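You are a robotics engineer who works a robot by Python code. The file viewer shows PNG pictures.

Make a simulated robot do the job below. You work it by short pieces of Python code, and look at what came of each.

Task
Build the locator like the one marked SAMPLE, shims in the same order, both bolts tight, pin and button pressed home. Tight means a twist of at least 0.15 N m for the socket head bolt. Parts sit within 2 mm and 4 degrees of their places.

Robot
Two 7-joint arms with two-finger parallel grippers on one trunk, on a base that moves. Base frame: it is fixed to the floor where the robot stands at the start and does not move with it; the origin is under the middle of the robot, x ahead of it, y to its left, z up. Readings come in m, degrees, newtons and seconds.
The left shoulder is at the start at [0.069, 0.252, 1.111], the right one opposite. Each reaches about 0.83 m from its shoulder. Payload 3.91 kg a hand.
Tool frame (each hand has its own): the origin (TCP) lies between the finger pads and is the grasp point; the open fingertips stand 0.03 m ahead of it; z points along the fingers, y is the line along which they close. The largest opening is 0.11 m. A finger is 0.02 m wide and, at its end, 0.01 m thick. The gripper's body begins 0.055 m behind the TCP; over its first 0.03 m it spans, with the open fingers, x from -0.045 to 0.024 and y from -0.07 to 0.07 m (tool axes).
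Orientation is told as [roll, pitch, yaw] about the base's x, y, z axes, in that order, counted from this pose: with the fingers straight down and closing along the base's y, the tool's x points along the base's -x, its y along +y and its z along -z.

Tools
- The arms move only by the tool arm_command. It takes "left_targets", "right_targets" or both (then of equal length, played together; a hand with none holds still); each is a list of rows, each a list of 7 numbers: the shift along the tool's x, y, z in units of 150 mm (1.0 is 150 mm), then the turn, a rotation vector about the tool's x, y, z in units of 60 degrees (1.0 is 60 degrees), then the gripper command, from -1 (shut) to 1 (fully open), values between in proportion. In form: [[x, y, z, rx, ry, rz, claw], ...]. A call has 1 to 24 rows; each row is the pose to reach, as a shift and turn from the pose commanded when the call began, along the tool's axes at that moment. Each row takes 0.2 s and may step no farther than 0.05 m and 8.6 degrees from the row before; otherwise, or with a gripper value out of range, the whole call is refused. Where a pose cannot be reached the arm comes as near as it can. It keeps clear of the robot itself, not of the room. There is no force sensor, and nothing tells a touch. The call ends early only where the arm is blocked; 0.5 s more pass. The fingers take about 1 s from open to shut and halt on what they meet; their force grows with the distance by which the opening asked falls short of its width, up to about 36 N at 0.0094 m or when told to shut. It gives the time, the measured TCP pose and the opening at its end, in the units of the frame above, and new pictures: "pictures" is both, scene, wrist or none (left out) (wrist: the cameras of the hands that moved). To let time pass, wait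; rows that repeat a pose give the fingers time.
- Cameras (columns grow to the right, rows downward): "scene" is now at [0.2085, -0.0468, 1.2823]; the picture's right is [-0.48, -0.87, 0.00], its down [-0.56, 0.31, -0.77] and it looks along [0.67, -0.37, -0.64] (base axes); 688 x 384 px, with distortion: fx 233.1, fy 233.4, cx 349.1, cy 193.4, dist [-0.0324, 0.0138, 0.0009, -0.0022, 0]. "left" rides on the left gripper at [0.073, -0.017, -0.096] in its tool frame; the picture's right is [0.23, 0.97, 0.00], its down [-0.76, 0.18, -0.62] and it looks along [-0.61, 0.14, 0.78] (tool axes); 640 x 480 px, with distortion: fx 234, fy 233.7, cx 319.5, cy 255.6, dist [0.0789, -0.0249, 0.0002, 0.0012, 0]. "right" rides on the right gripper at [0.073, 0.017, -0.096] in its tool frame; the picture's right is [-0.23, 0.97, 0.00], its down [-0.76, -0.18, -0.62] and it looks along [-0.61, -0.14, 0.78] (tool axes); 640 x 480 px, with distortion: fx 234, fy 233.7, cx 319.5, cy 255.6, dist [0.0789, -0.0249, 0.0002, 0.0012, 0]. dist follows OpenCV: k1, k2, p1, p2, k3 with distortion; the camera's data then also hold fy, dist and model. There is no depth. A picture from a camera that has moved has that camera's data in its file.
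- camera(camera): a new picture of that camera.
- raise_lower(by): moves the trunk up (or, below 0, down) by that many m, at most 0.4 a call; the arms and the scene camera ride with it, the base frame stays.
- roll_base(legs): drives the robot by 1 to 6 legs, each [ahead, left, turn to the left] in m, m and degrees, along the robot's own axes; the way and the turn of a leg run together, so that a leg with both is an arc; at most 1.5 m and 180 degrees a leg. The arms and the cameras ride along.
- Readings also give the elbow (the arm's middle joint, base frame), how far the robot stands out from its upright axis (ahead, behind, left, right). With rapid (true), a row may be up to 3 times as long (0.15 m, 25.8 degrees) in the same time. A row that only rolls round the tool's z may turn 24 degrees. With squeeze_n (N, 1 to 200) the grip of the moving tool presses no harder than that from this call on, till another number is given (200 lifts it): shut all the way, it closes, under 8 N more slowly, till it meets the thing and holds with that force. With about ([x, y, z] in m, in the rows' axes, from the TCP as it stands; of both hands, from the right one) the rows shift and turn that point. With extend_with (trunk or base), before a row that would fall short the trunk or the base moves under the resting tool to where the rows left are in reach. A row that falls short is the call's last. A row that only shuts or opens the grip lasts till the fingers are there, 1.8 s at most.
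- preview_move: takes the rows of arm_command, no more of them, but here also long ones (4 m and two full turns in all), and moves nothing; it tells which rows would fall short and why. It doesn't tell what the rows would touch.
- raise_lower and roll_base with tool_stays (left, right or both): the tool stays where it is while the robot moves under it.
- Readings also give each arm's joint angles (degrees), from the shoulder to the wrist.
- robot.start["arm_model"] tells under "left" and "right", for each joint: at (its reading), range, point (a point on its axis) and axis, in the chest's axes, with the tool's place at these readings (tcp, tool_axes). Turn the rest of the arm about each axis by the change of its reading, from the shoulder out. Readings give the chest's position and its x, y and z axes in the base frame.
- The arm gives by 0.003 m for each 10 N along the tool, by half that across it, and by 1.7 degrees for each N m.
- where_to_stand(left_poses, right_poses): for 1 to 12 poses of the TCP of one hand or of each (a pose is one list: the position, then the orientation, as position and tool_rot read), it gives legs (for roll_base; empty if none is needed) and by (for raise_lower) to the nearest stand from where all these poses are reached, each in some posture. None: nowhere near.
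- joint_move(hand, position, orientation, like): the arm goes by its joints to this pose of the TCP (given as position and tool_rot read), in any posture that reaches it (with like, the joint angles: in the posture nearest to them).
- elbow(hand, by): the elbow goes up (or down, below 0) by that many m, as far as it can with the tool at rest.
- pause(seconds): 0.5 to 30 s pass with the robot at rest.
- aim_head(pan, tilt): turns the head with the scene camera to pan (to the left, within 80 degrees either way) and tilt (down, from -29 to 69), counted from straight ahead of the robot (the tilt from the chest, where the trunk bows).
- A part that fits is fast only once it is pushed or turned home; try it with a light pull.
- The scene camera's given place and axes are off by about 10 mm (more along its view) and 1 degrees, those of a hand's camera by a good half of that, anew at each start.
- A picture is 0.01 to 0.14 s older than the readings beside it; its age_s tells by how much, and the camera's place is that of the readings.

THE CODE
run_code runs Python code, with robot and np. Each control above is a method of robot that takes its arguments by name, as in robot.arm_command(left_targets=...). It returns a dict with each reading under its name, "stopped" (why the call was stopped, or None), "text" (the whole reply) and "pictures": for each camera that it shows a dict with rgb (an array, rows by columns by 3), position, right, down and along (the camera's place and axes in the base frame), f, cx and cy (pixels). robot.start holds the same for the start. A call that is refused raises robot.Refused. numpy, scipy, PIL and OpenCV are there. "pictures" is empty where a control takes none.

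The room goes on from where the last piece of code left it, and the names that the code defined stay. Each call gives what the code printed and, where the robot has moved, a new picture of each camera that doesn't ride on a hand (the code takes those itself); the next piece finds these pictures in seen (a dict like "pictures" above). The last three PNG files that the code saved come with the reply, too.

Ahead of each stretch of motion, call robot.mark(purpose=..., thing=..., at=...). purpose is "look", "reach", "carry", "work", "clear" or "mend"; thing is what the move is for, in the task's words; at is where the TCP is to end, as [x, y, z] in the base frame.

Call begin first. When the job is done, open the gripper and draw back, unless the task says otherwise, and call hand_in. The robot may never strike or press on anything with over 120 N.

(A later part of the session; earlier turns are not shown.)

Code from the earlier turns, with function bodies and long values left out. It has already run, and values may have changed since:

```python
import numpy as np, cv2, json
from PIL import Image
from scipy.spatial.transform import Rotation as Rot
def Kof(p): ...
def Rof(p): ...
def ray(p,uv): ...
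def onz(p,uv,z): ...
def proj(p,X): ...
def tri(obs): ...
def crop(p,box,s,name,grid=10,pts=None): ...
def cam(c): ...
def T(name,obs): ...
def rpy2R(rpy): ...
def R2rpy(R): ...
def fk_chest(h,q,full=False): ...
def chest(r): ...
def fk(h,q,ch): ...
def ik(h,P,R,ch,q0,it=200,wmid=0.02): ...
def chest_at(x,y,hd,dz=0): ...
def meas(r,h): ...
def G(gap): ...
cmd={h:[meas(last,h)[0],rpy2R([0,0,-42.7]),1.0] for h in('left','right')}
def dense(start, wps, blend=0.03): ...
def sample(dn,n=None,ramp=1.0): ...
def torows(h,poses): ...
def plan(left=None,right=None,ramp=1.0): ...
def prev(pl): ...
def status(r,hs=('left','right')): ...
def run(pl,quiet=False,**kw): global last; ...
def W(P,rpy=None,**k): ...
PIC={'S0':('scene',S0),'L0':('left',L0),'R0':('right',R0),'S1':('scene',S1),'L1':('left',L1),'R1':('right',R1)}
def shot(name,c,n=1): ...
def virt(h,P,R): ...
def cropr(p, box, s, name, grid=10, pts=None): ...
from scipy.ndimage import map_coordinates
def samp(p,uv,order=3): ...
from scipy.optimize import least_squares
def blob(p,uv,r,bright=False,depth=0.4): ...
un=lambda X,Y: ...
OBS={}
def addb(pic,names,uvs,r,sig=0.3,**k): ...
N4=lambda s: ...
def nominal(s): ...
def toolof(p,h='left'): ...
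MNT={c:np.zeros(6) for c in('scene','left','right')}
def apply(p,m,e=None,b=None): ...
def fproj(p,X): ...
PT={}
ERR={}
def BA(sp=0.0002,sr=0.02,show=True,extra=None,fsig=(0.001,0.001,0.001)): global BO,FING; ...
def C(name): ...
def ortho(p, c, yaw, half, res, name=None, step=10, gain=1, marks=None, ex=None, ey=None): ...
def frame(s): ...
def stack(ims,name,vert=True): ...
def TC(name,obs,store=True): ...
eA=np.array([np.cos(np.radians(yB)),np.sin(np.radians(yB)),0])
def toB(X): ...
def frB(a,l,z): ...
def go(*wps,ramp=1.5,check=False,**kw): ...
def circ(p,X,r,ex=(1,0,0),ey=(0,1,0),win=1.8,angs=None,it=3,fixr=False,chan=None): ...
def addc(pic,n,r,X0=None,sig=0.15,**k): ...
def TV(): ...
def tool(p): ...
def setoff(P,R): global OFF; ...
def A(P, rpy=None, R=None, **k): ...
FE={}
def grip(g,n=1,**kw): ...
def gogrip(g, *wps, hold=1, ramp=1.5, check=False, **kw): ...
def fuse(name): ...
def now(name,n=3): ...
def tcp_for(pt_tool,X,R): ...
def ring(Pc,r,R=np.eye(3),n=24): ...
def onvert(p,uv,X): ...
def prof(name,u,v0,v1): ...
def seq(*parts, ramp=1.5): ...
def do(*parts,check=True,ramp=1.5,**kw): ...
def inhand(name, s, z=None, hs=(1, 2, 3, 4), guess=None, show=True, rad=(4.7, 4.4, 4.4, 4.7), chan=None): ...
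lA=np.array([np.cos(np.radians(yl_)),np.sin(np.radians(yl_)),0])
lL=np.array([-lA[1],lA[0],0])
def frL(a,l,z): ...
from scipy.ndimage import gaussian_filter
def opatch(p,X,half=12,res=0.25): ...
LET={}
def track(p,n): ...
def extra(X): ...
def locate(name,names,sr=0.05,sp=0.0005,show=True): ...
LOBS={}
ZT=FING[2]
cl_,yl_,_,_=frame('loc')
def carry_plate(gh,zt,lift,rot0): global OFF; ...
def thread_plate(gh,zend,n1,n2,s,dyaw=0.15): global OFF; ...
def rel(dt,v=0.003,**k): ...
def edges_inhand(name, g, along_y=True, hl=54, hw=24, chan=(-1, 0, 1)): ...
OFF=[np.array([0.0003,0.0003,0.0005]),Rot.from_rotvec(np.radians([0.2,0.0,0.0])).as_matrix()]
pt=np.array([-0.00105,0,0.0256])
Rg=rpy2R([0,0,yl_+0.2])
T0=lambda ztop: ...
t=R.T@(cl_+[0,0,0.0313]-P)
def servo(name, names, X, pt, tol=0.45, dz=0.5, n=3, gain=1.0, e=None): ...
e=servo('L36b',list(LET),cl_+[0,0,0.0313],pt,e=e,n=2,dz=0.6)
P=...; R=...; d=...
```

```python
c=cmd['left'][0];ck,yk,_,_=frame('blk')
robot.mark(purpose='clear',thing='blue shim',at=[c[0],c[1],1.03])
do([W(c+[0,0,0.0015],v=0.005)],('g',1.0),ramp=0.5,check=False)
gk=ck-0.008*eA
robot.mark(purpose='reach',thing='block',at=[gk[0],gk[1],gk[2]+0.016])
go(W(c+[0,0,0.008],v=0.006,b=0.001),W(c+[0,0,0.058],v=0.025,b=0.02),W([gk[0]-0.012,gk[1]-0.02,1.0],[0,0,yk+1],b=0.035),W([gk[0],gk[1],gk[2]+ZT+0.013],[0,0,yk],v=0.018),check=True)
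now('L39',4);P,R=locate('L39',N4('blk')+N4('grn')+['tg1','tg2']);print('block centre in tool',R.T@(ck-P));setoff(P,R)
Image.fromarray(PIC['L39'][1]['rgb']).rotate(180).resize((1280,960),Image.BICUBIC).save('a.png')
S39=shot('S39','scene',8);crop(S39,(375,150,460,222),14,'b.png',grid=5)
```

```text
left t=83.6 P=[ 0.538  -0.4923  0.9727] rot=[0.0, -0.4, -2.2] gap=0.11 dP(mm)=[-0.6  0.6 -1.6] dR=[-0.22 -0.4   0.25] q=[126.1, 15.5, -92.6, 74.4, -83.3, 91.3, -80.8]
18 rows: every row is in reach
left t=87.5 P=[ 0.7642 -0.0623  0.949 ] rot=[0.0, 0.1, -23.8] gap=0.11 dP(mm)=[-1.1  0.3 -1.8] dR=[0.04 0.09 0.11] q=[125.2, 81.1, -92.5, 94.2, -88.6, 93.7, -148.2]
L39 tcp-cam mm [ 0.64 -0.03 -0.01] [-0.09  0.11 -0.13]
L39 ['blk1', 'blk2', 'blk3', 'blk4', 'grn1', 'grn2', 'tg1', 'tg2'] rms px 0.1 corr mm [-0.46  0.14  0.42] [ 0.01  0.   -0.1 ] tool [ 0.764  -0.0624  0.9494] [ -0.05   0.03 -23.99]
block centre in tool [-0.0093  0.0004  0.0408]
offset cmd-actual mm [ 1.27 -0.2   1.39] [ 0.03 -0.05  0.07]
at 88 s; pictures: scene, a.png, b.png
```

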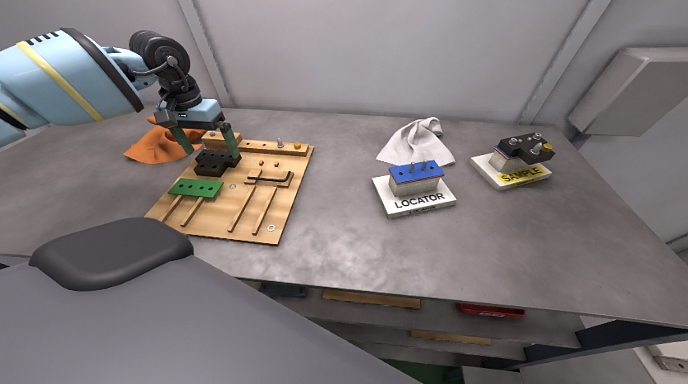

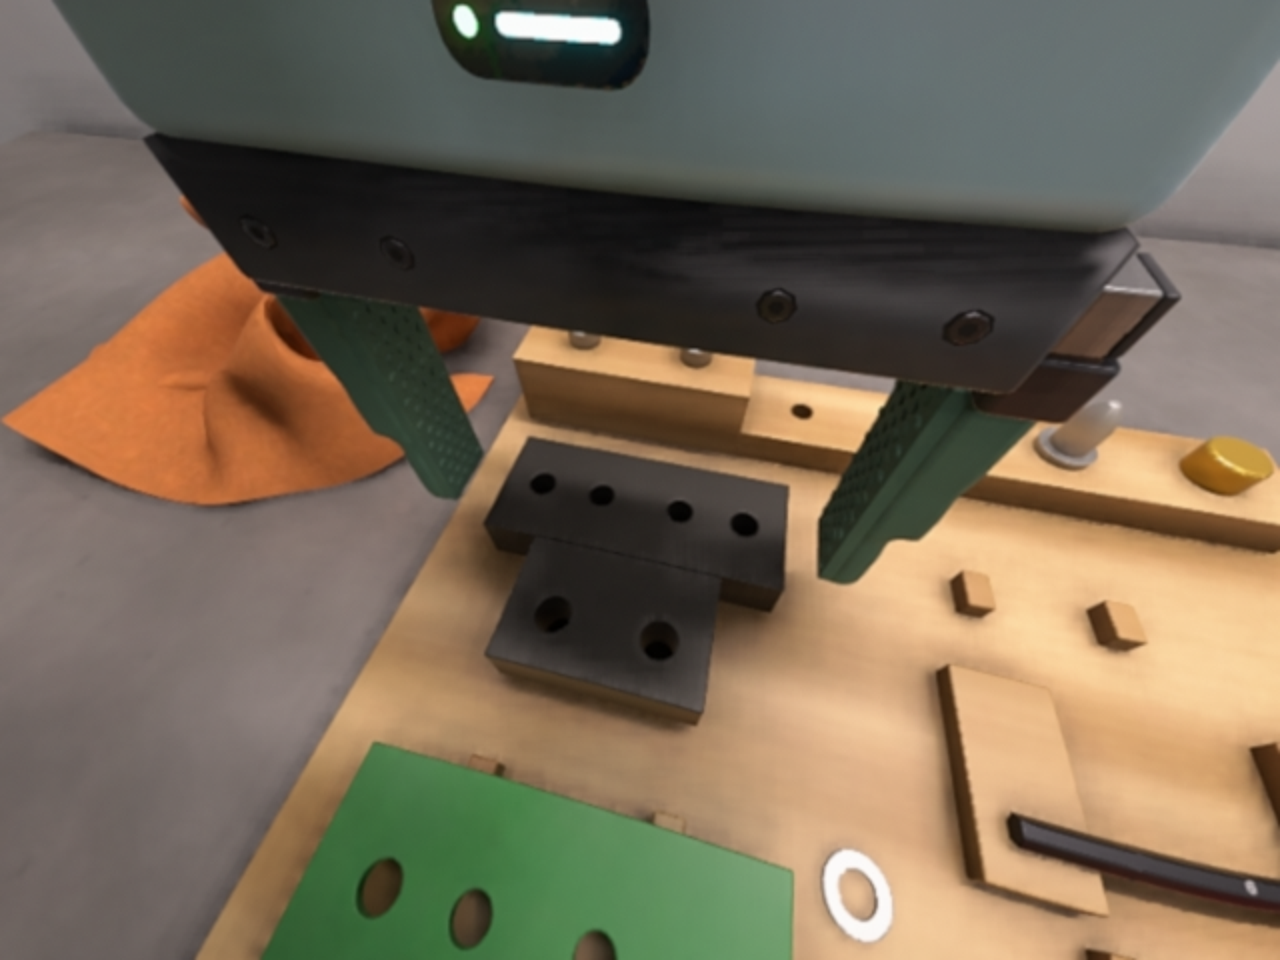

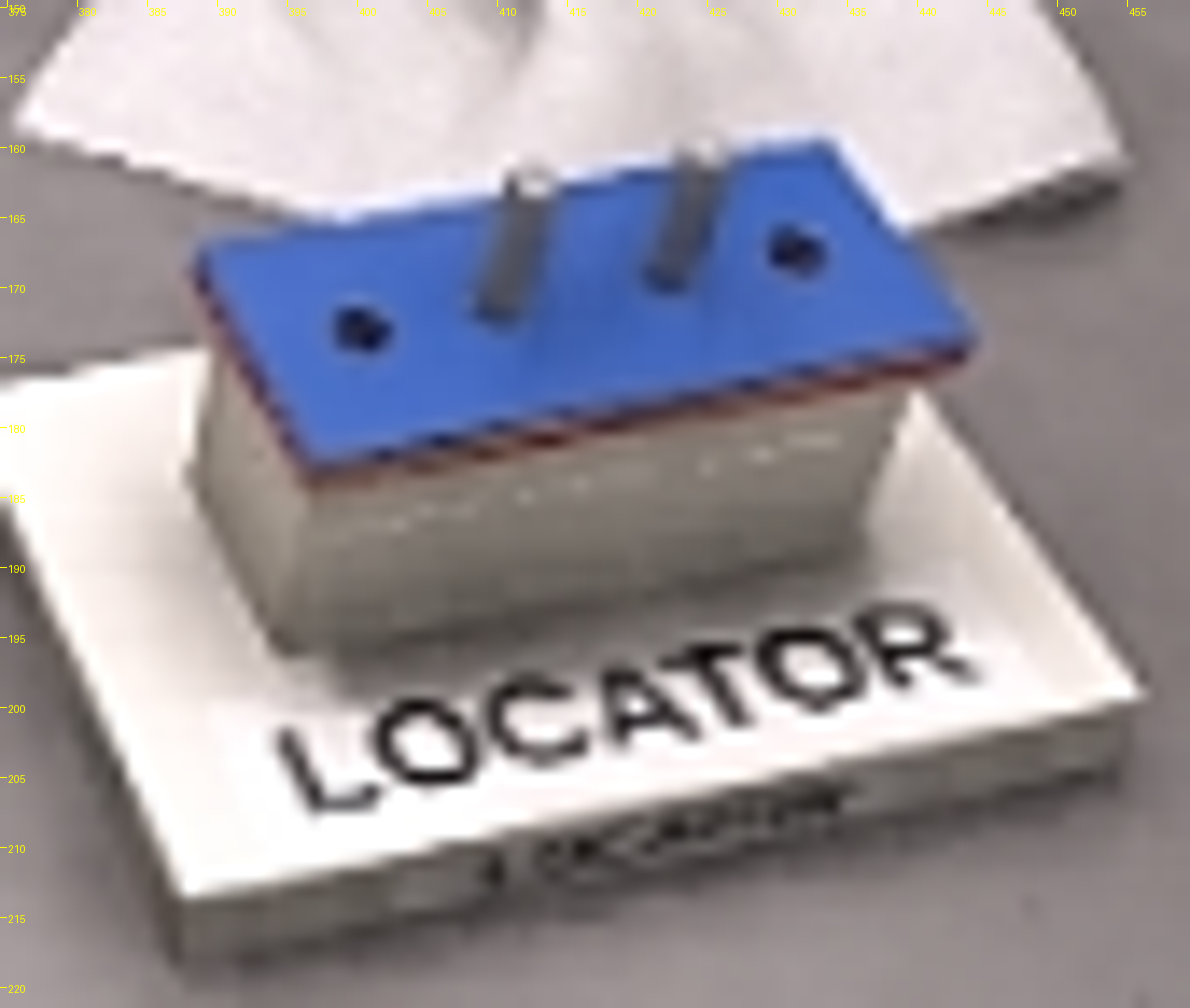

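```python
for n,uv in LOBS['L39']: OBS[('L39',n)]=(uv,0.15)
addc('L39','w2',8,chan=(0,0,-1),win=2.5,sig=0.2)
Xc=onz(C('L39'),un(783,588),ck[2]);print('corner',toB(Xc),'bottom z',onvert(C('L39'),un(772,610),Xc))
Xc=onz(C('L39'),un(703,710),ck[2]);print('tongue corner',toB(Xc),'bottom z',onvert(C('L39'),un(697,725),Xc))
tg_=gk+[0,0,ZT-0.0145]
do([A(tg_+[0,0,0.019],[0,0,yk],v=0.008,b=0.002),A(tg_,[0,0,yk],v=0.01)],('g',-1))
now('L40',4);P,R=locate('L40',N4('grn'));print(R.T@(ck-P))
BM={'blk1':(0,36),'blk2':(0,14),'blk3':(0,-14),'blk4':(0,-36),'tg1':(43,16),'tg2':(43,-16)}
def block_inhand(name,v0,names=BM):
    p=dict(TV());p['rgb']=PIC[name][1]['rgb'];v=np.array(v0,float)
    mod=lambda v,n:v[:3]+Rot.from_rotvec(v[3:]).apply([BM[n][0]*1e-3,BM[n][1]*1e-3,0])
    for it in range(2):
        ob=[]
        for n in names:
            X,r_,e=circ(p,mod(v,n),FE[n][0],chan=(1,1,1),win=2.0)
            if e<0.25: ob.append((n,fproj(p,X)[0]))
            if it: print(n,round(2*r_,2),round(e,2),end='; ')
        s=least_squares(lambda v:np.r_[np.concatenate([fproj(p,mod(v,n))[0]-uv for n,uv in ob])/0.1,v[3:5]/np.radians(0.7)],v,x_scale=1e-3);v=s.x
    print('\nblock in hand',(v[:3]*1e3).round(2),np.degrees(v[3:]).round(2),'rms',np.sqrt(np.mean(s.fun**2)).round(2)*.1);return v
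vk=block_inhand('L40',[*(R.T@(ck-P)),0,0,0])
cropr(PIC['L40'][1],(210,120,440,300),5.5,'a.png')
```

```text
L39 w2 d 15.53 fit 0.06 shift [-0.21 -0.16  0.  ]
corner [ 82.4827  98.894  908.6058] bottom z 0.890711166264399
tongue corner [ 44.6218 117.668  908.6058] bottom z 0.8877191236981054
6 rows: every row is in reach
left t=89.7 P=[ 0.7632 -0.0635  0.9241] rot=[0.1, 0.0, -23.8] gap=0.0998 dP(mm)=[-3.4 -0.7 -0.6] dR=[0.06 0.01 0.04] q=[122.2, 81.2, -93.5, 94.3, -89.5, 89.8, -148.2]
L40 tcp-cam mm [ 0.2  -1.53 -1.1 ] [-0.11 -0.08 -0.16]
L40 ['grn1'] rms px 0.01 corr mm [1.42 0.22 0.11] [ 0.01 -0.01 -0.  ] tool [ 0.765  -0.0626  0.9237] [  0.04   0.05 -23.91]
[-0.0082  0.0001  0.0151]
blk1 8.77 0.14; blk2 8.48 0.15; blk3 8.56 0.11; blk4 8.98 0.09; tg1 10.66 0.12; tg2 10.75 0.1; 
block in hand [-8.46 -0.02 15.01] [ 0.05 -0.19  0.06] rms 0.045000000000000005
at 90 s; pictures: scene, a.png
```

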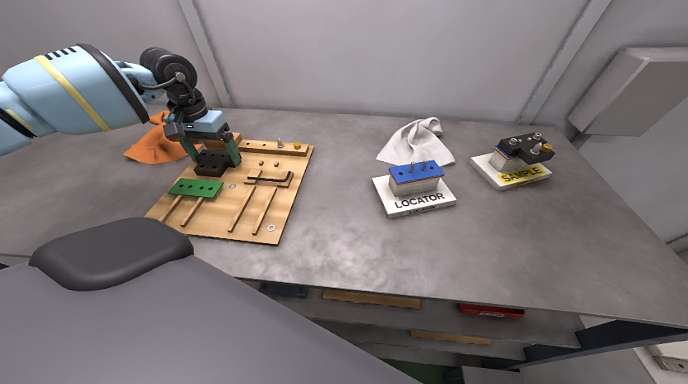

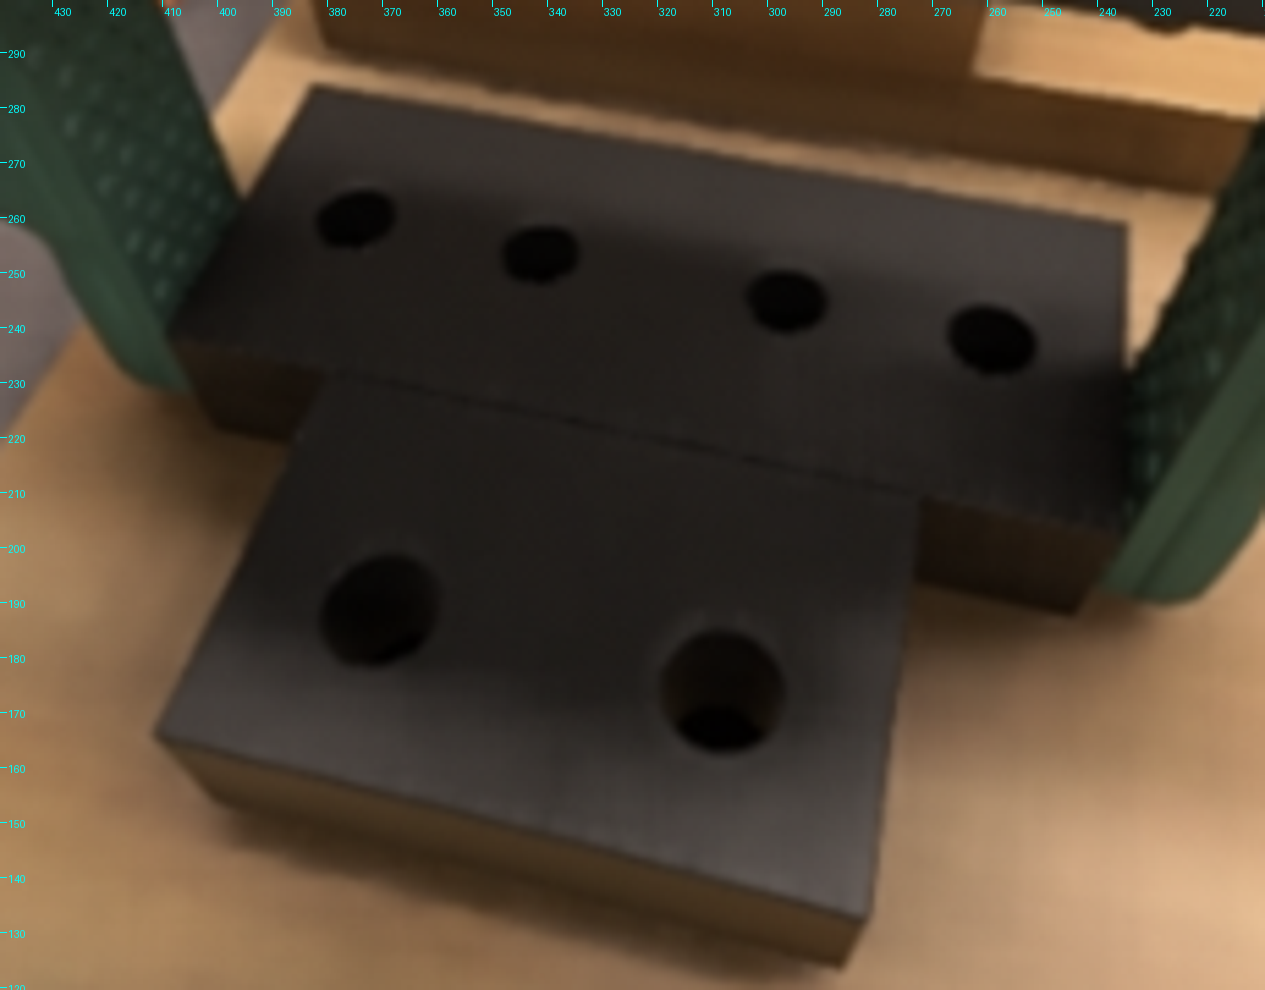

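```python
zP=PT['let0'][2]
def opatch(p,X,half=12,res=0.25):
    ha,hl=(half,half) if np.isscalar(half) else half
    ga=np.arange(ha,-ha-1e-6,-res);gl=np.arange(hl,-hl-1e-6,-res);AA,LL=np.meshgrid(ga,gl,indexing='ij')
    uv=fproj(p,(np.array(X)+(AA[...,None]*lA+LL[...,None]*lL)*1e-3).reshape(-1,3)).reshape(len(ga),len(gl),2).astype(np.float32)
    ok=(uv[...,0].min()>1)&(uv[...,0].max()<p['rgb'].shape[1]-2)&(uv[...,1].min()>1)&(uv[...,1].max()<p['rgb'].shape[0]-2)
    I=cv2.remap(p['rgb'].astype(np.float32).mean(2),uv[...,0],uv[...,1],cv2.INTER_CUBIC)
    return gaussian_filter(np.log(np.maximum(I,1)+30),1.5).astype(np.float32),ok
LH={}
def mkpatch(n,pic,X,half): PT[n]=np.array(X);LH[n]=np.array(half,float);LET[n]=opatch(C(pic),PT[n],half)[0]
for k in range(7): mkpatch('let%d'%k,'L8',PT['let%d'%k],(10,9))
for k in range(7): X=PT['let%d'%k];mkpatch('low%d'%k,'L35',X-0.007*lA,(4,9))
mkpatch('cFL','L35',frL(-59,77,zP),(7,7));mkpatch('cFR','L35',frL(-59,-77,zP),(7,7))
def track(p,n):
    X=PT[n].copy()
    for it in range(3):
        I,ok=opatch(p,X,LH[n]+(3 if it==0 else 1))
        if not ok: return None
        m=cv2.matchTemplate(I,LET[n],cv2.TM_CCOEFF_NORMED);i,j=np.unravel_index(m.argmax(),m.shape);c0=(m.shape[0]-1)/2
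        if i in(0,m.shape[0]-1) or j in(0,m.shape[1]-1): return None
        di=i-c0+0.5*(m[i-1,j]-m[i+1,j])/(m[i-1,j]-2*m[i,j]+m[i+1,j]);dj=j-c0+0.5*(m[i,j-1]-m[i,j+1])/(m[i,j-1]-2*m[i,j]+m[i,j+1])
        X=X-(di*lA+dj*lL)*0.25e-3
    return (fproj(p,X)[0],m.max()) if m.max()>0.93 else None
for n in['L17','L36']:
    print(tool(C(n))[0]);locate(n,[k for k in LET if k[:3]!='let']);locate(n,[k for k in LET if k[:3]=='let'])
robot.mark(purpose='carry',thing='block onto the dowels',at=[cl_[0]-0.008,cl_[1],0.981])
OFF=[np.array([-0.0003,0.0006,0.002]),Rot.from_rotvec(np.radians([0.15,0.05,-0.1])).as_matrix()]
Rg=rpy2R([0,0,yl_]);Th=tcp_for(vk[:3],[cl_[0],cl_[1],0.998],Rg);c=cmd['left'][0]
go(W(c+[-0.001,0,0.025],v=0.012,b=0.006),W(c+[-0.025,-0.035,0.105],[0,0,-21],v=0.035,b=0.05),A(Th+[0.006,0.01,0.027],R=Rg,v=0.04,b=0.02),A(Th,R=Rg,v=0.012),check=True,ramp=2)
now('L41',4);P,R=locate('L41',list(LET));vk=block_inhand('L41',vk);print('dowel tops centre in tool',R.T@(cl_+[0,0,0.0313]-P));setoff(P,R)
cropr(PIC['L41'][1],(190,60,490,300),4.2,'a.png')
```

```text
[ 0.5407 -0.4798  1.0035]
L17 ['low0', 'low1', 'low2', 'low3', 'low4', 'low5', 'low6', 'cFL', 'cFR'] rms px 0.06 corr mm [ 0.1  -0.23  0.4 ] [-0.   -0.   -0.11] tool [ 0.5407 -0.4799  1.0036] [-0.09 -0.22 -2.64]
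L17 ['let0', 'let1', 'let2', 'let3', 'let4', 'let5', 'let6'] rms px 0.05 corr mm [ 0.09 -0.29  0.4 ] [-0.01 -0.01 -0.02] tool [ 0.5407 -0.4798  1.0036] [-0.09 -0.22 -2.56]
[ 0.5385 -0.4923  1.0003]
L36 ['low0', 'low1', 'low2', 'low3', 'low4', 'low5', 'low6', 'cFL', 'cFR'] rms px 0.07 corr mm [-0.05 -0.59  0.01] [-0.    0.   -0.03] tool [ 0.5385 -0.4924  1.0003] [-0.03 -0.14 -2.3 ]
L36 ['let0', 'let1', 'let2', 'let3', 'let4', 'let5', 'let6'] rms px 0.04 corr mm [-0.12 -0.59  0.18] [-0.01  0.   -0.02] tool [ 0.5385 -0.4924  1.0004] [-0.04 -0.14 -2.3 ]
20 rows: every row is in reach
left t=94.6 P=[ 0.5323 -0.4902  1.015 ] rot=[0.3, 0.0, -2.7] gap=0.0998 dP(mm)=[ 1.   2.4 -0. ] dR=[ 0.15 -0.06 -0.05] q=[130.6, 15.1, -91.6, 74.2, -79.6, 94.7, -80.9]
L41 tcp-cam mm [-1.02  0.5  -1.36] [-0.1   0.06 -0.1 ]
L41 ['let6', 'low0', 'low1', 'low2', 'low3', 'low4', 'low5', 'low6', 'cFL', 'cFR'] rms px 0.13 corr mm [ 0.04 -0.45 -0.5 ] [-0.02  0.   -0.  ] tool [ 0.5318 -0.4909  1.0138] [ 0.22 -0.04 -2.77]
blk1 8.89 0.12; blk2 8.67 0.13; blk3 8.78 0.09; blk4 9.1 0.18; tg1 9.23 0.32; tg2 8.73 0.53; 
block in hand [-8.77  0.02 15.33] [-0.5  0.  -0.4] rms 0.051000000000000004
dowel tops centre in tool [-0.0083 -0.0024  0.043 ]
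offset cmd-actual mm [-0.51 -1.67  1.21] [-0.06  0.1   0.11]
at 95 s; pictures: scene, a.png
```

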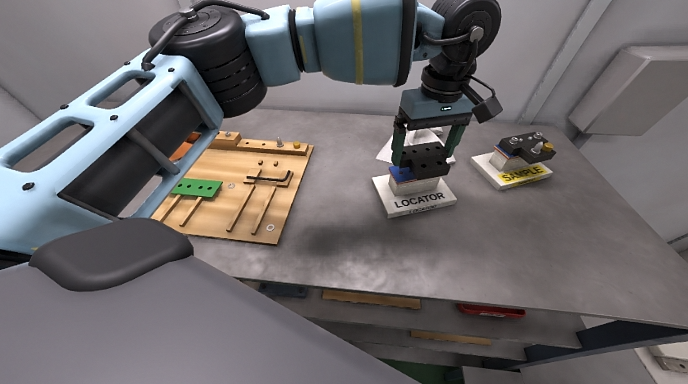

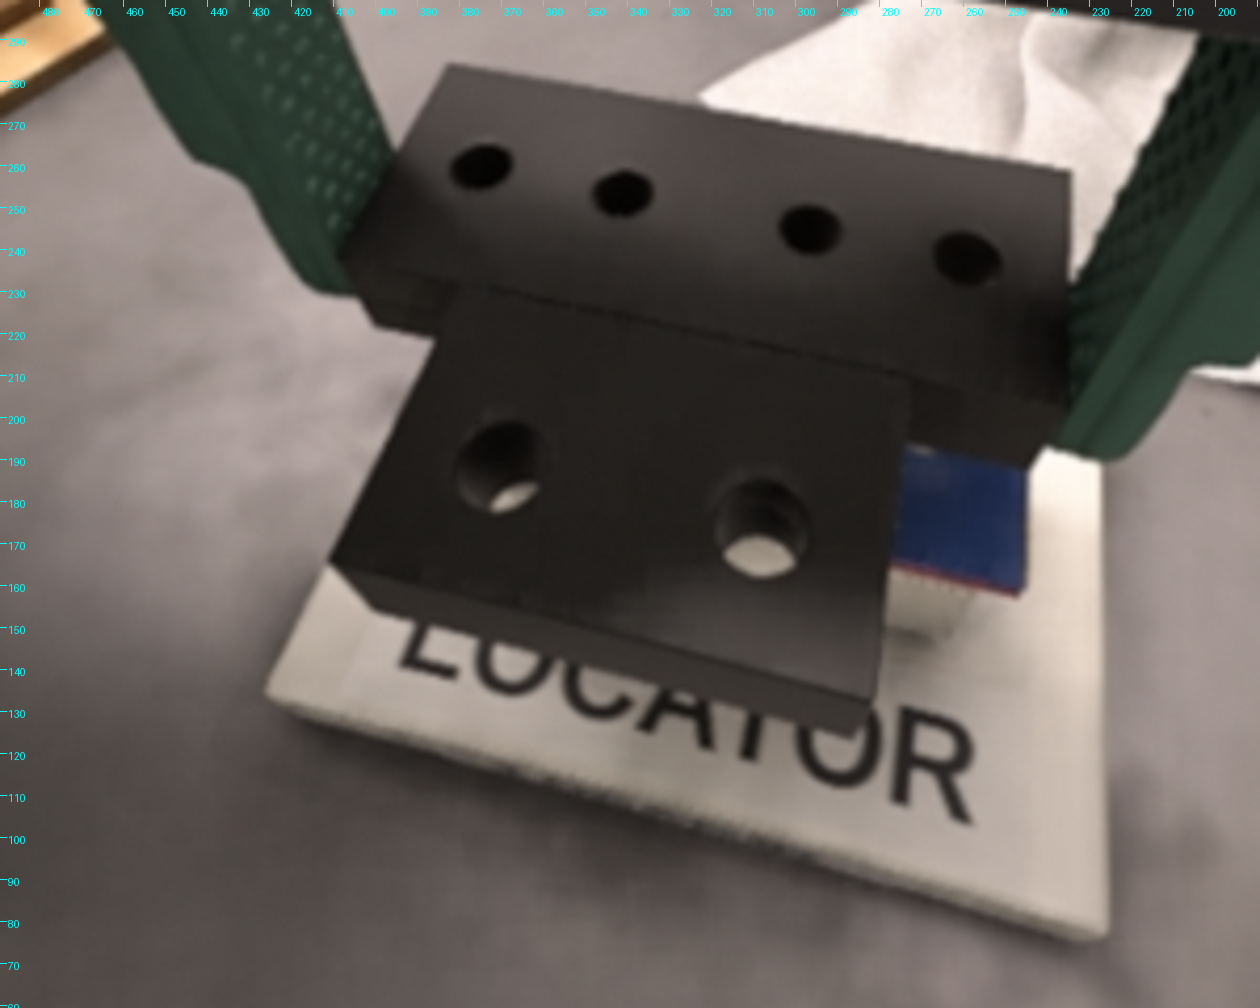

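```python
pt=np.array([-0.00855,0,0.0345]);LM=[k for k in LET]
go(rel([0.2,-1.9,4],v=0.003,b=0.0005),rel([0.2,-1.9,6],v=0.002),ramp=1)
e=servo('L42',LM,cl_+[0,0,0.0313],pt,n=1)
```

```text
left t=95.7 P=[ 0.5309 -0.4935  1.0078] rot=[0.3, 0.0, -2.8] gap=0.0998 dP(mm)=[-0.1  1.  -1.2] dR=[ 0.15 -0.06 -0.15] q=[130.1, 14.7, -91.8, 73.9, -80.0, 94.2, -80.8]
L42 tcp-cam mm [ 0.87 -0.15  0.34] [-0.07  0.06 -0.07]
off mm [-0.87  0.26  2.99] rot [ 0.24 -0.02 -2.82]
offset cmd-actual mm [ 0.39 -0.92  0.76] [-0.09  0.08  0.17]
at 96 s; pictures: scene
```

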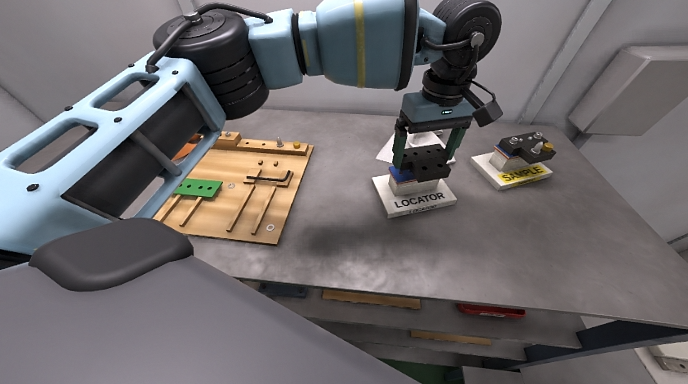

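```python
go(rel([-0.55,0.3,1.8],v=0.0015),ramp=0.5)
e=servo('L43',LM,cl_+[0,0,0.0313],pt,n=1)
if np.hypot(e[0],e[1])<0.6:
    go(rel([0.3*e[0],0.3*e[1],6],v=0.002),ramp=1)
    now('L44',3);P,R=locate('L44',LM);d=(cmd['left'][0]-P-OFF[0])*1e3;print('lag',d,'tops in tool',R.T@(cl_+[0,0,0.0313]-P))
    cropr(PIC['L44'][1],(190,60,490,300),4.2,'a.png')
```

```text
left t=96.2 P=[ 0.5312 -0.4926  1.0062] rot=[0.3, 0.0, -2.8] gap=0.0998 dP(mm)=[-0.4  1.6 -1. ] dR=[ 0.15 -0.06 -0.15] q=[130.0, 14.7, -91.8, 73.8, -80.1, 94.1, -80.9]
L43 tcp-cam mm [-0.03  0.93  0.36] [-0.03 -0.1  -0.09]
off mm [-0.04  0.53  1.4 ] rot [ 0.27  0.05 -2.83]
offset cmd-actual mm [ 0.1  -0.32  0.55] [-0.12  0.01  0.18]
left t=97.4 P=[ 0.5313 -0.4923  1.0023] rot=[0.2, 0.0, -2.8] gap=0.0998 dP(mm)=[-0.3  1.7  1.1] dR=[ 0.05 -0.06 -0.15] q=[129.5, 15.0, -92.0, 74.3, -80.5, 93.6, -80.8]
L44 tcp-cam mm [ 1.51  0.38 -2.17] [ 0.02 -0.03  0.13]
L44 ['let6', 'low0', 'low1', 'low2', 'low3', 'low4', 'low5', 'low6', 'cFL', 'cFR'] rms px 0.12 corr mm [-0.33 -0.41 -0.37] [-0.    0.01 -0.05] tool [ 0.5317 -0.493   1.0008] [ 0.21  0.03 -2.76]
lag [-0.2109 -0.6928 -0.1685] tops in tool [-0.0084 -0.0003  0.0301]
at 97 s; pictures: scene, a.png
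```

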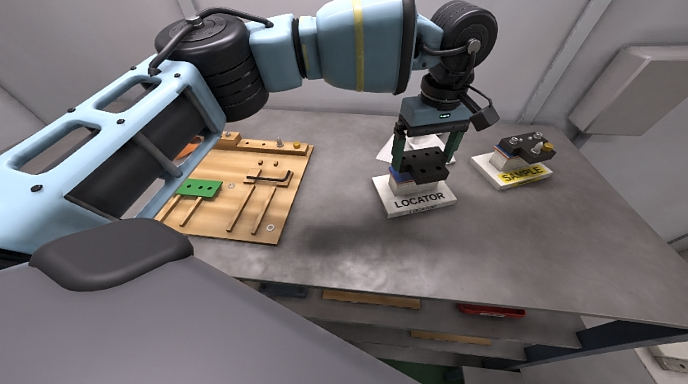

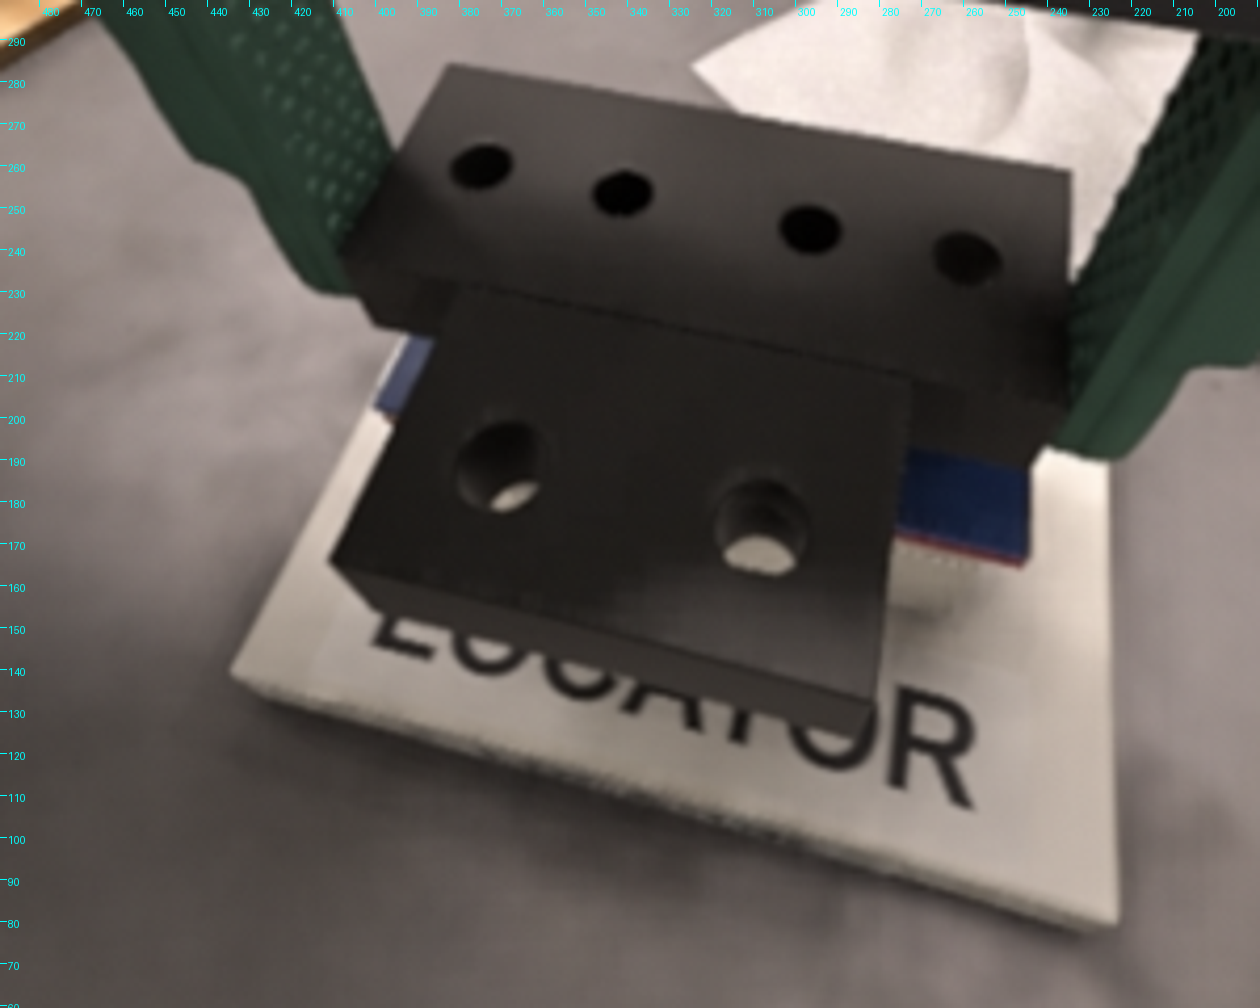

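```python
c=cmd['left'][0]
go(W([c[0],c[1]-0.0002,0.9785],v=0.006))
now('L45',4);P,R=locate('L45',LM);d=(cmd['left'][0]-P-OFF[0])*1e3;print('lag',d,'riser in tool',R.T@(cl_-P))
vk2=block_inhand('L45',vk,names=['blk1','blk4']);print('block top z',(P+R@np.array([-0.00855,0,0.0151]))[2])
cropr(PIC['L45'][1],(190,60,490,300),4.2,'a.png')
```

```text
left t=98.8 P=[ 0.5308 -0.4934  0.9819] rot=[0.1, 0.0, -2.9] gap=0.0998 dP(mm)=[-0.8  0.8  3.4] dR=[-0.05 -0.05 -0.25] q=[127.7, 15.2, -92.7, 75.0, -81.8, 91.8, -80.5]
L45 tcp-cam mm [ 1.02  0.47 -1.23] [-0.12 -0.01  0.18]
L45 ['let6', 'low6', 'cFL', 'cFR'] rms px 0.27 corr mm [ 0.58 -0.25  0.77] [ 0.01 -0.01 -0.04] tool [ 0.5319 -0.4939  0.9821] [ 0.02 -0.   -2.82]
lag [-0.4137  0.0593 -4.1177] riser in tool [-0.0081  0.0007  0.0426]
blk1 8.84 0.18; blk4 8.64 0.34; 
block in hand [-8.98  0.02 15.17] [ 0.  -0.  -0.4] rms 0.0
block top z 0.9669715883802502
at 99 s; pictures: scene, a.png
```

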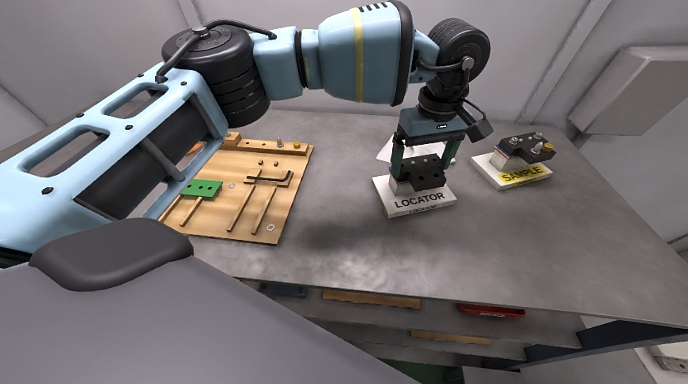

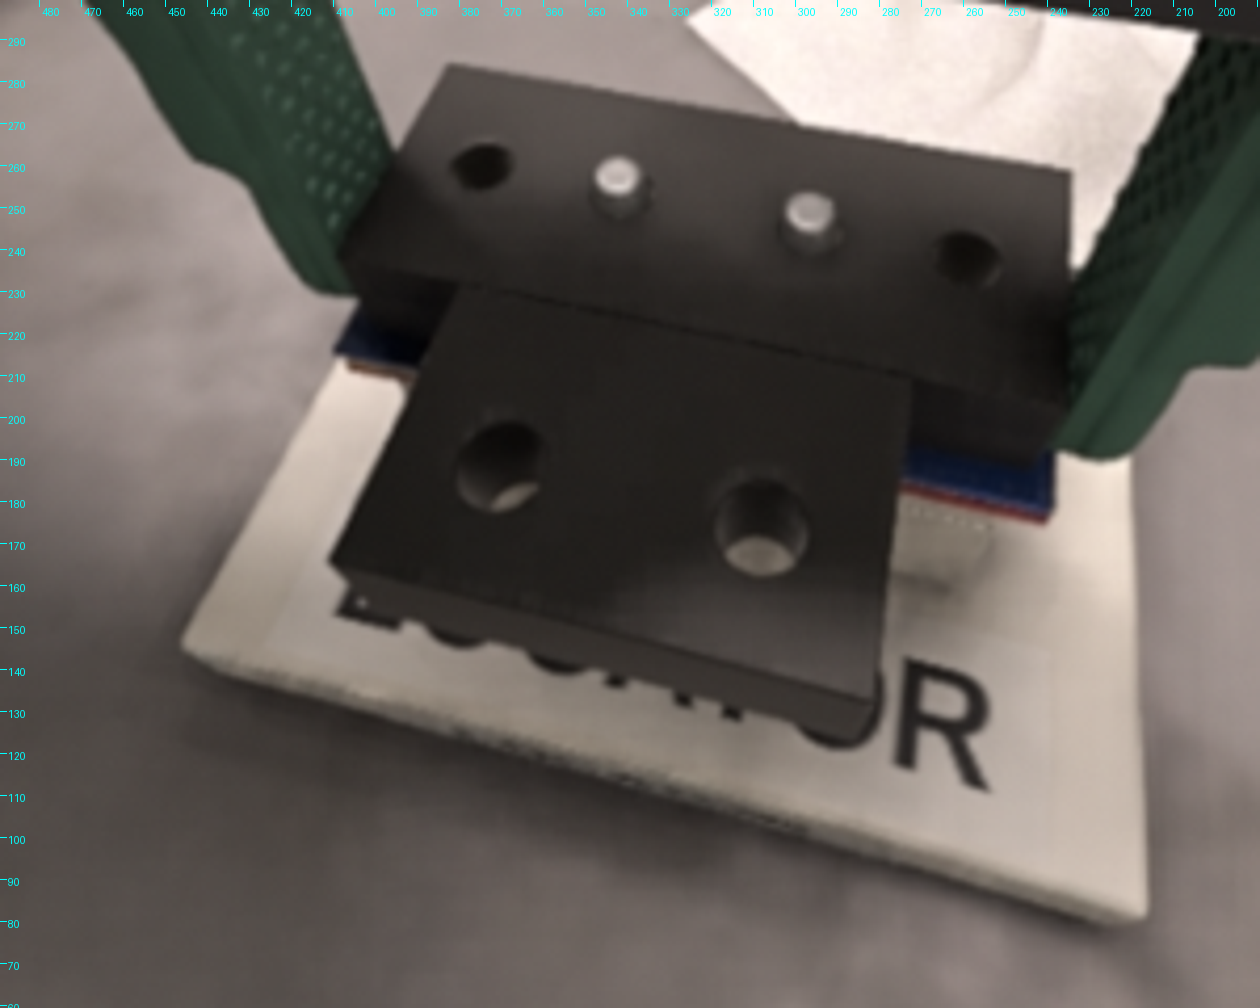

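```python
c=cmd['left'][0];w1=PT['w1'].copy()
robot.mark(purpose='clear',thing='block',at=[c[0],c[1],1.03])
do([W(c+[0,0,0.0035],v=0.005)],('g',1.0),ramp=0.5,check=False)
now('L46',4);P,R=locate('L46',[k for k in LET if k in('let6','low6','cFL','cFR')]);vk3=block_inhand('L46',vk,names=['blk1','blk4'])
robot.mark(purpose='reach',thing='first washer',at=[w1[0],w1[1],w1[2]+0.028])
go(W(c+[0,0,0.045],v=0.025,b=0.015),W([w1[0]+0.005,w1[1]-0.015,0.985],[0,0,64],b=0.035,g=G(0.027)),W([w1[0],w1[1],w1[2]+ZT+0.014],[0,0,66],v=0.018),check=True)
now('L47',4)
def washer(name,X0,fixz=True,chan=(1,0,-1)):
    p=C(name);X,r_,e=circ(p,X0,8,chan=chan,win=3.5);X,r_,e=circ(p,X,8,chan=chan,win=1.2);print('washer d',round(2*r_,2),'fit',round(e,2),'at',X);return X
Xw=washer('L47',w1);P,R=tool(C('L47'));print('washer in tool',R.T@(Xw-P));setoff(P,R)
Image.fromarray(PIC['L47'][1]['rgb']).rotate(180).resize((1280,960),Image.BICUBIC).save('a.png')
cropr(PIC['L47'][1],(280,170,380,260),10,'b.png',pts=fproj(C('L47'),ring(Xw,0.008)))
```

```text
left t=100.2 P=[ 0.5303 -0.4934  0.9818] rot=[0.1, 0.0, -2.8] gap=0.1099 dP(mm)=[-1.3  0.8 -0.2] dR=[-0.05 -0.05 -0.15] q=[127.7, 15.2, -92.6, 75.0, -81.8, 91.8, -80.4]
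L46 tcp-cam mm [ 1.    0.49 -1.24] [-0.11 -0.03  0.12]
L46 ['let6', 'low6', 'cFL', 'cFR'] rms px 0.3 corr mm [ 0.57 -0.23  0.75] [ 0.01 -0.01 -0.04] tool [ 0.5314 -0.4939  0.982 ] [ 0.03  0.   -2.76]
blk1 8.84 0.17; blk4 8.68 0.31; 
block in hand [-9.31 -0.05 14.97] [-0.   0.  -0.4] rms 0.0
15 rows: every row is in reach
left t=103.7 P=[ 0.5243 -0.1787  0.9327] rot=[0.0, 0.0, 66.4] gap=0.0264 dP(mm)=[-0.5 -0.7  0.1] dR=[0.  0.  0.4] q=[130.2, 70.8, -100.1, 137.3, -87.2, 87.6, -4.9]
L47 tcp-cam mm [-0.58  0.66 -1.56] [-0.04 -0.04 -0.13]
washer d 16.51 fit 0.11 at [ 0.5245 -0.1785  0.8894]
washer in tool [-0.0006  0.0002  0.0425]
offset cmd-actual mm [0.26 1.11 0.66] [ 0.03  0.02 -0.32]
at 104 s; pictures: scene, a.png, b.png
```

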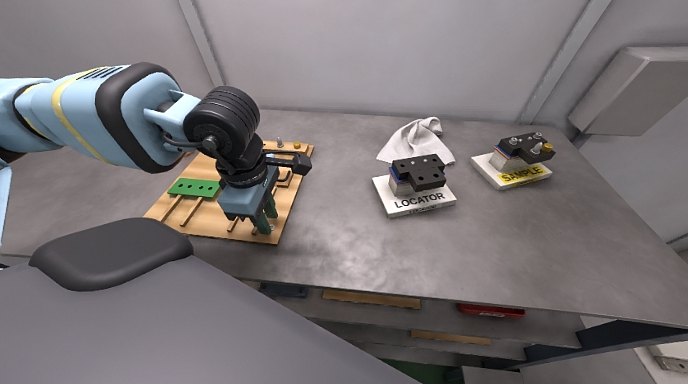

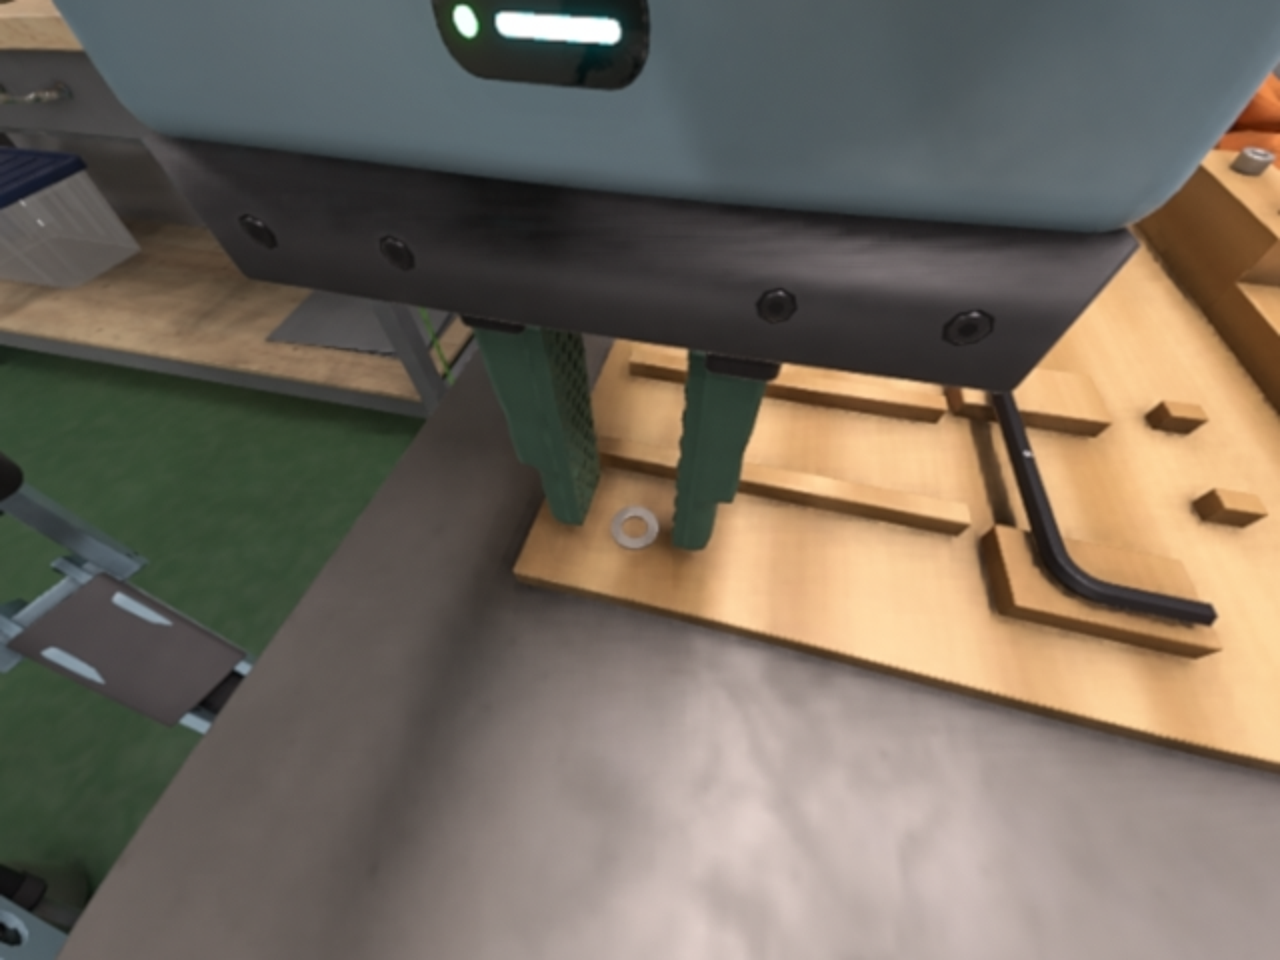

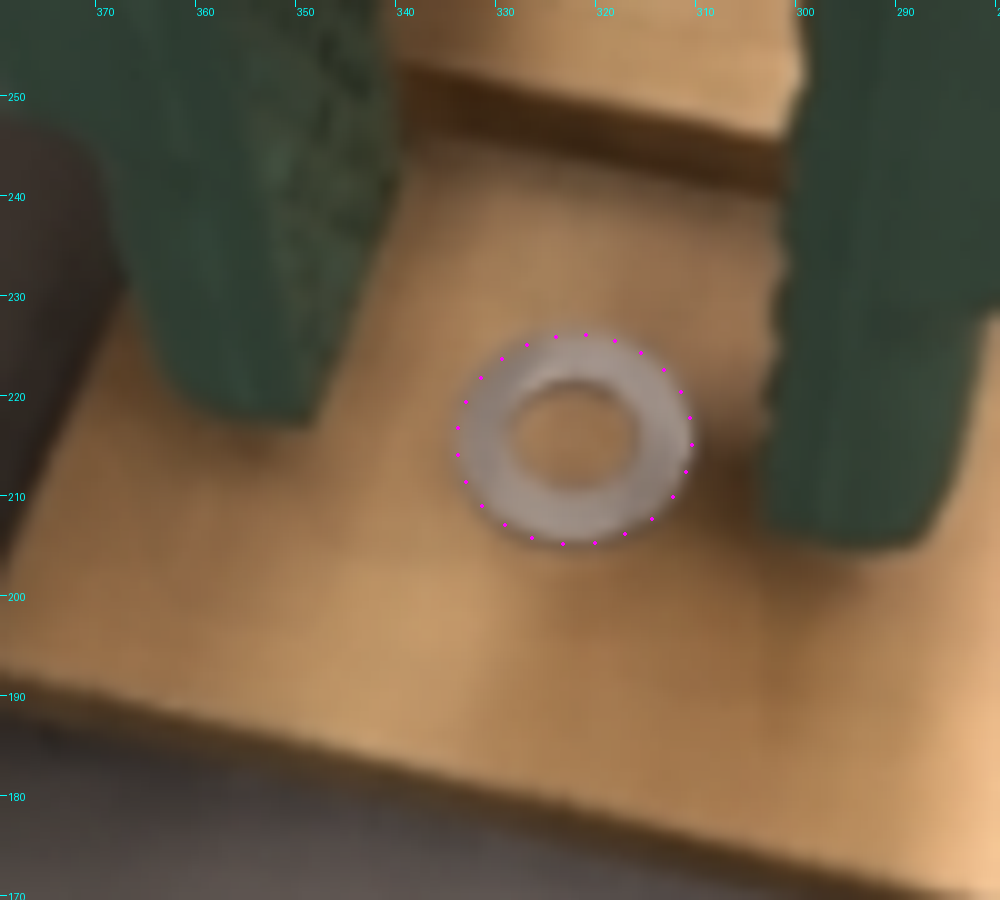

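```python
go(rel([-0.5,0.2,12],v=0.007,b=0.001),rel([-0.5,0.2,16.3],v=0.003),ramp=1)
now('L48',4);Xw2=washer('L48',Xw);P,R=tool(C('L48'));print('washer in tool',R.T@(Xw2-P),'lag',(cmd['left'][0]-P-OFF[0])*1e3)
def tvp(name): p=dict(TV());p['rgb']=PIC[name][1]['rgb'];return p
o,d=ray(TV(),fproj(C('L48'),Xw2)[0]);print('if x=-0.1: z',(o+d*((-0.0001-o[0])/d[0])))
cropr(PIC['L48'][1],(280,180,380,270),10,'a.png')
```

```text
left t=104.9 P=[ 0.5252 -0.1775  0.92  ] rot=[0.1, 0.0, 66.3] gap=0.0265 dP(mm)=[ 0.4 -0.   3.7] dR=[0.04 0.09 0.3 ] q=[128.3, 71.0, -100.9, 137.4, -89.4, 86.4, -5.0]
L48 tcp-cam mm [-0.84 -1.63 -2.49] [-0.15 -0.06  0.05]
washer d 16.55 fit 0.14 at [ 0.5245 -0.1783  0.8894]
washer in tool [ 0.0005 -0.0005  0.0294] lag [ 0.2206 -0.9975 -3.1318]
if x=-0.1: z [-0.0001 -0.0003  0.0305]
at 105 s; pictures: scene, a.png
```

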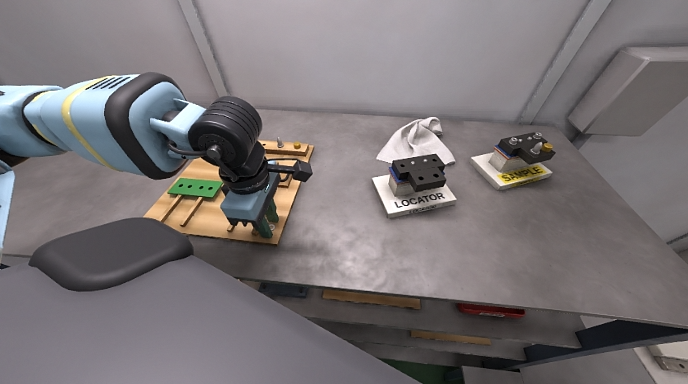

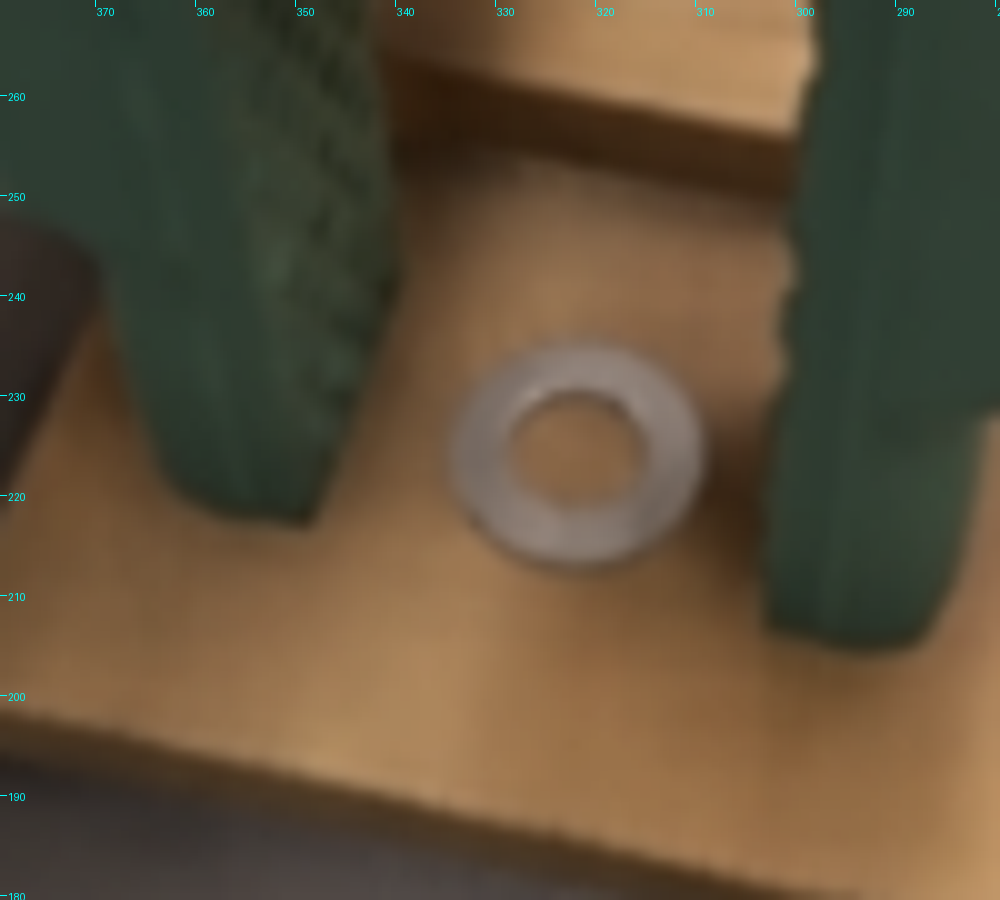

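```python
def dense_align(ref,name,X,show=True):
    # refine a picture's position against a reference picture, on world points X of known height
    pr=C(ref);g=lambda p:gaussian_filter(np.log(p['rgb'].astype(float).mean(2)+20),0.8)-gaussian_filter(np.log(p['rgb'].astype(float).mean(2)+20),6)
    Ir=g(pr);c,p0=PIC[name];I=g(p0);ur=fproj(pr,X);ok=(ur>6).all(1)&(ur<[633,473]).all(1)
    u0=fproj(apply(p0,MNT[c]),X);ok&=(u0>8).all(1)&(u0<[631,471]).all(1);X=X[ok];a=map_coordinates(Ir,ur[ok].T[::-1],order=1)
    def f(e):
        u=fproj(apply(p0,MNT[c],e),X);return np.r_[(map_coordinates(I,u.T[::-1],order=1)-a)/0.1,e[:3]/0.001,e[3:]/np.radians(0.05)]
    s=least_squares(f,np.zeros(6),x_scale=1e-3,loss='soft_l1',f_scale=0.3,diff_step=None,method='trf');ERR[name]=s.x
    if show: print('corr',(s.x[:3]*1e3).round(2),np.degrees(s.x[3:]).round(2),len(X))
    return tool(C(name))
def gridB(a0,a1,l0,l1,z,st=1.0): return np.array([frB(a,l,z) for a in np.arange(a0,a1,st) for l in np.arange(l0,l1,st)])
Xs=np.vstack([gridB(-115,130,-84,-72,888),gridB(-40,30,-36,-20,896),gridB(25,85,-60,-25,897),gridB(-90,-70,-64,-45,889.4,0.5),gridB(-116,-108,-80,-68,888)])
P47,R47=tool(C('L47'));P,R=dense_align('L47','L48',Xs);print('descent mm',(P-P47)*1e3,'washer in tool',R.T@(Xw-P))
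```

```text
corr [ 0.84 -0.7   0.83] [0.02 0.29 0.04] 6937
descent mm [  0.0713   0.8843 -12.3656] washer in tool [ 0.0002 -0.0002  0.0302]
at 105 s; pictures: none, as the robot has not moved
```

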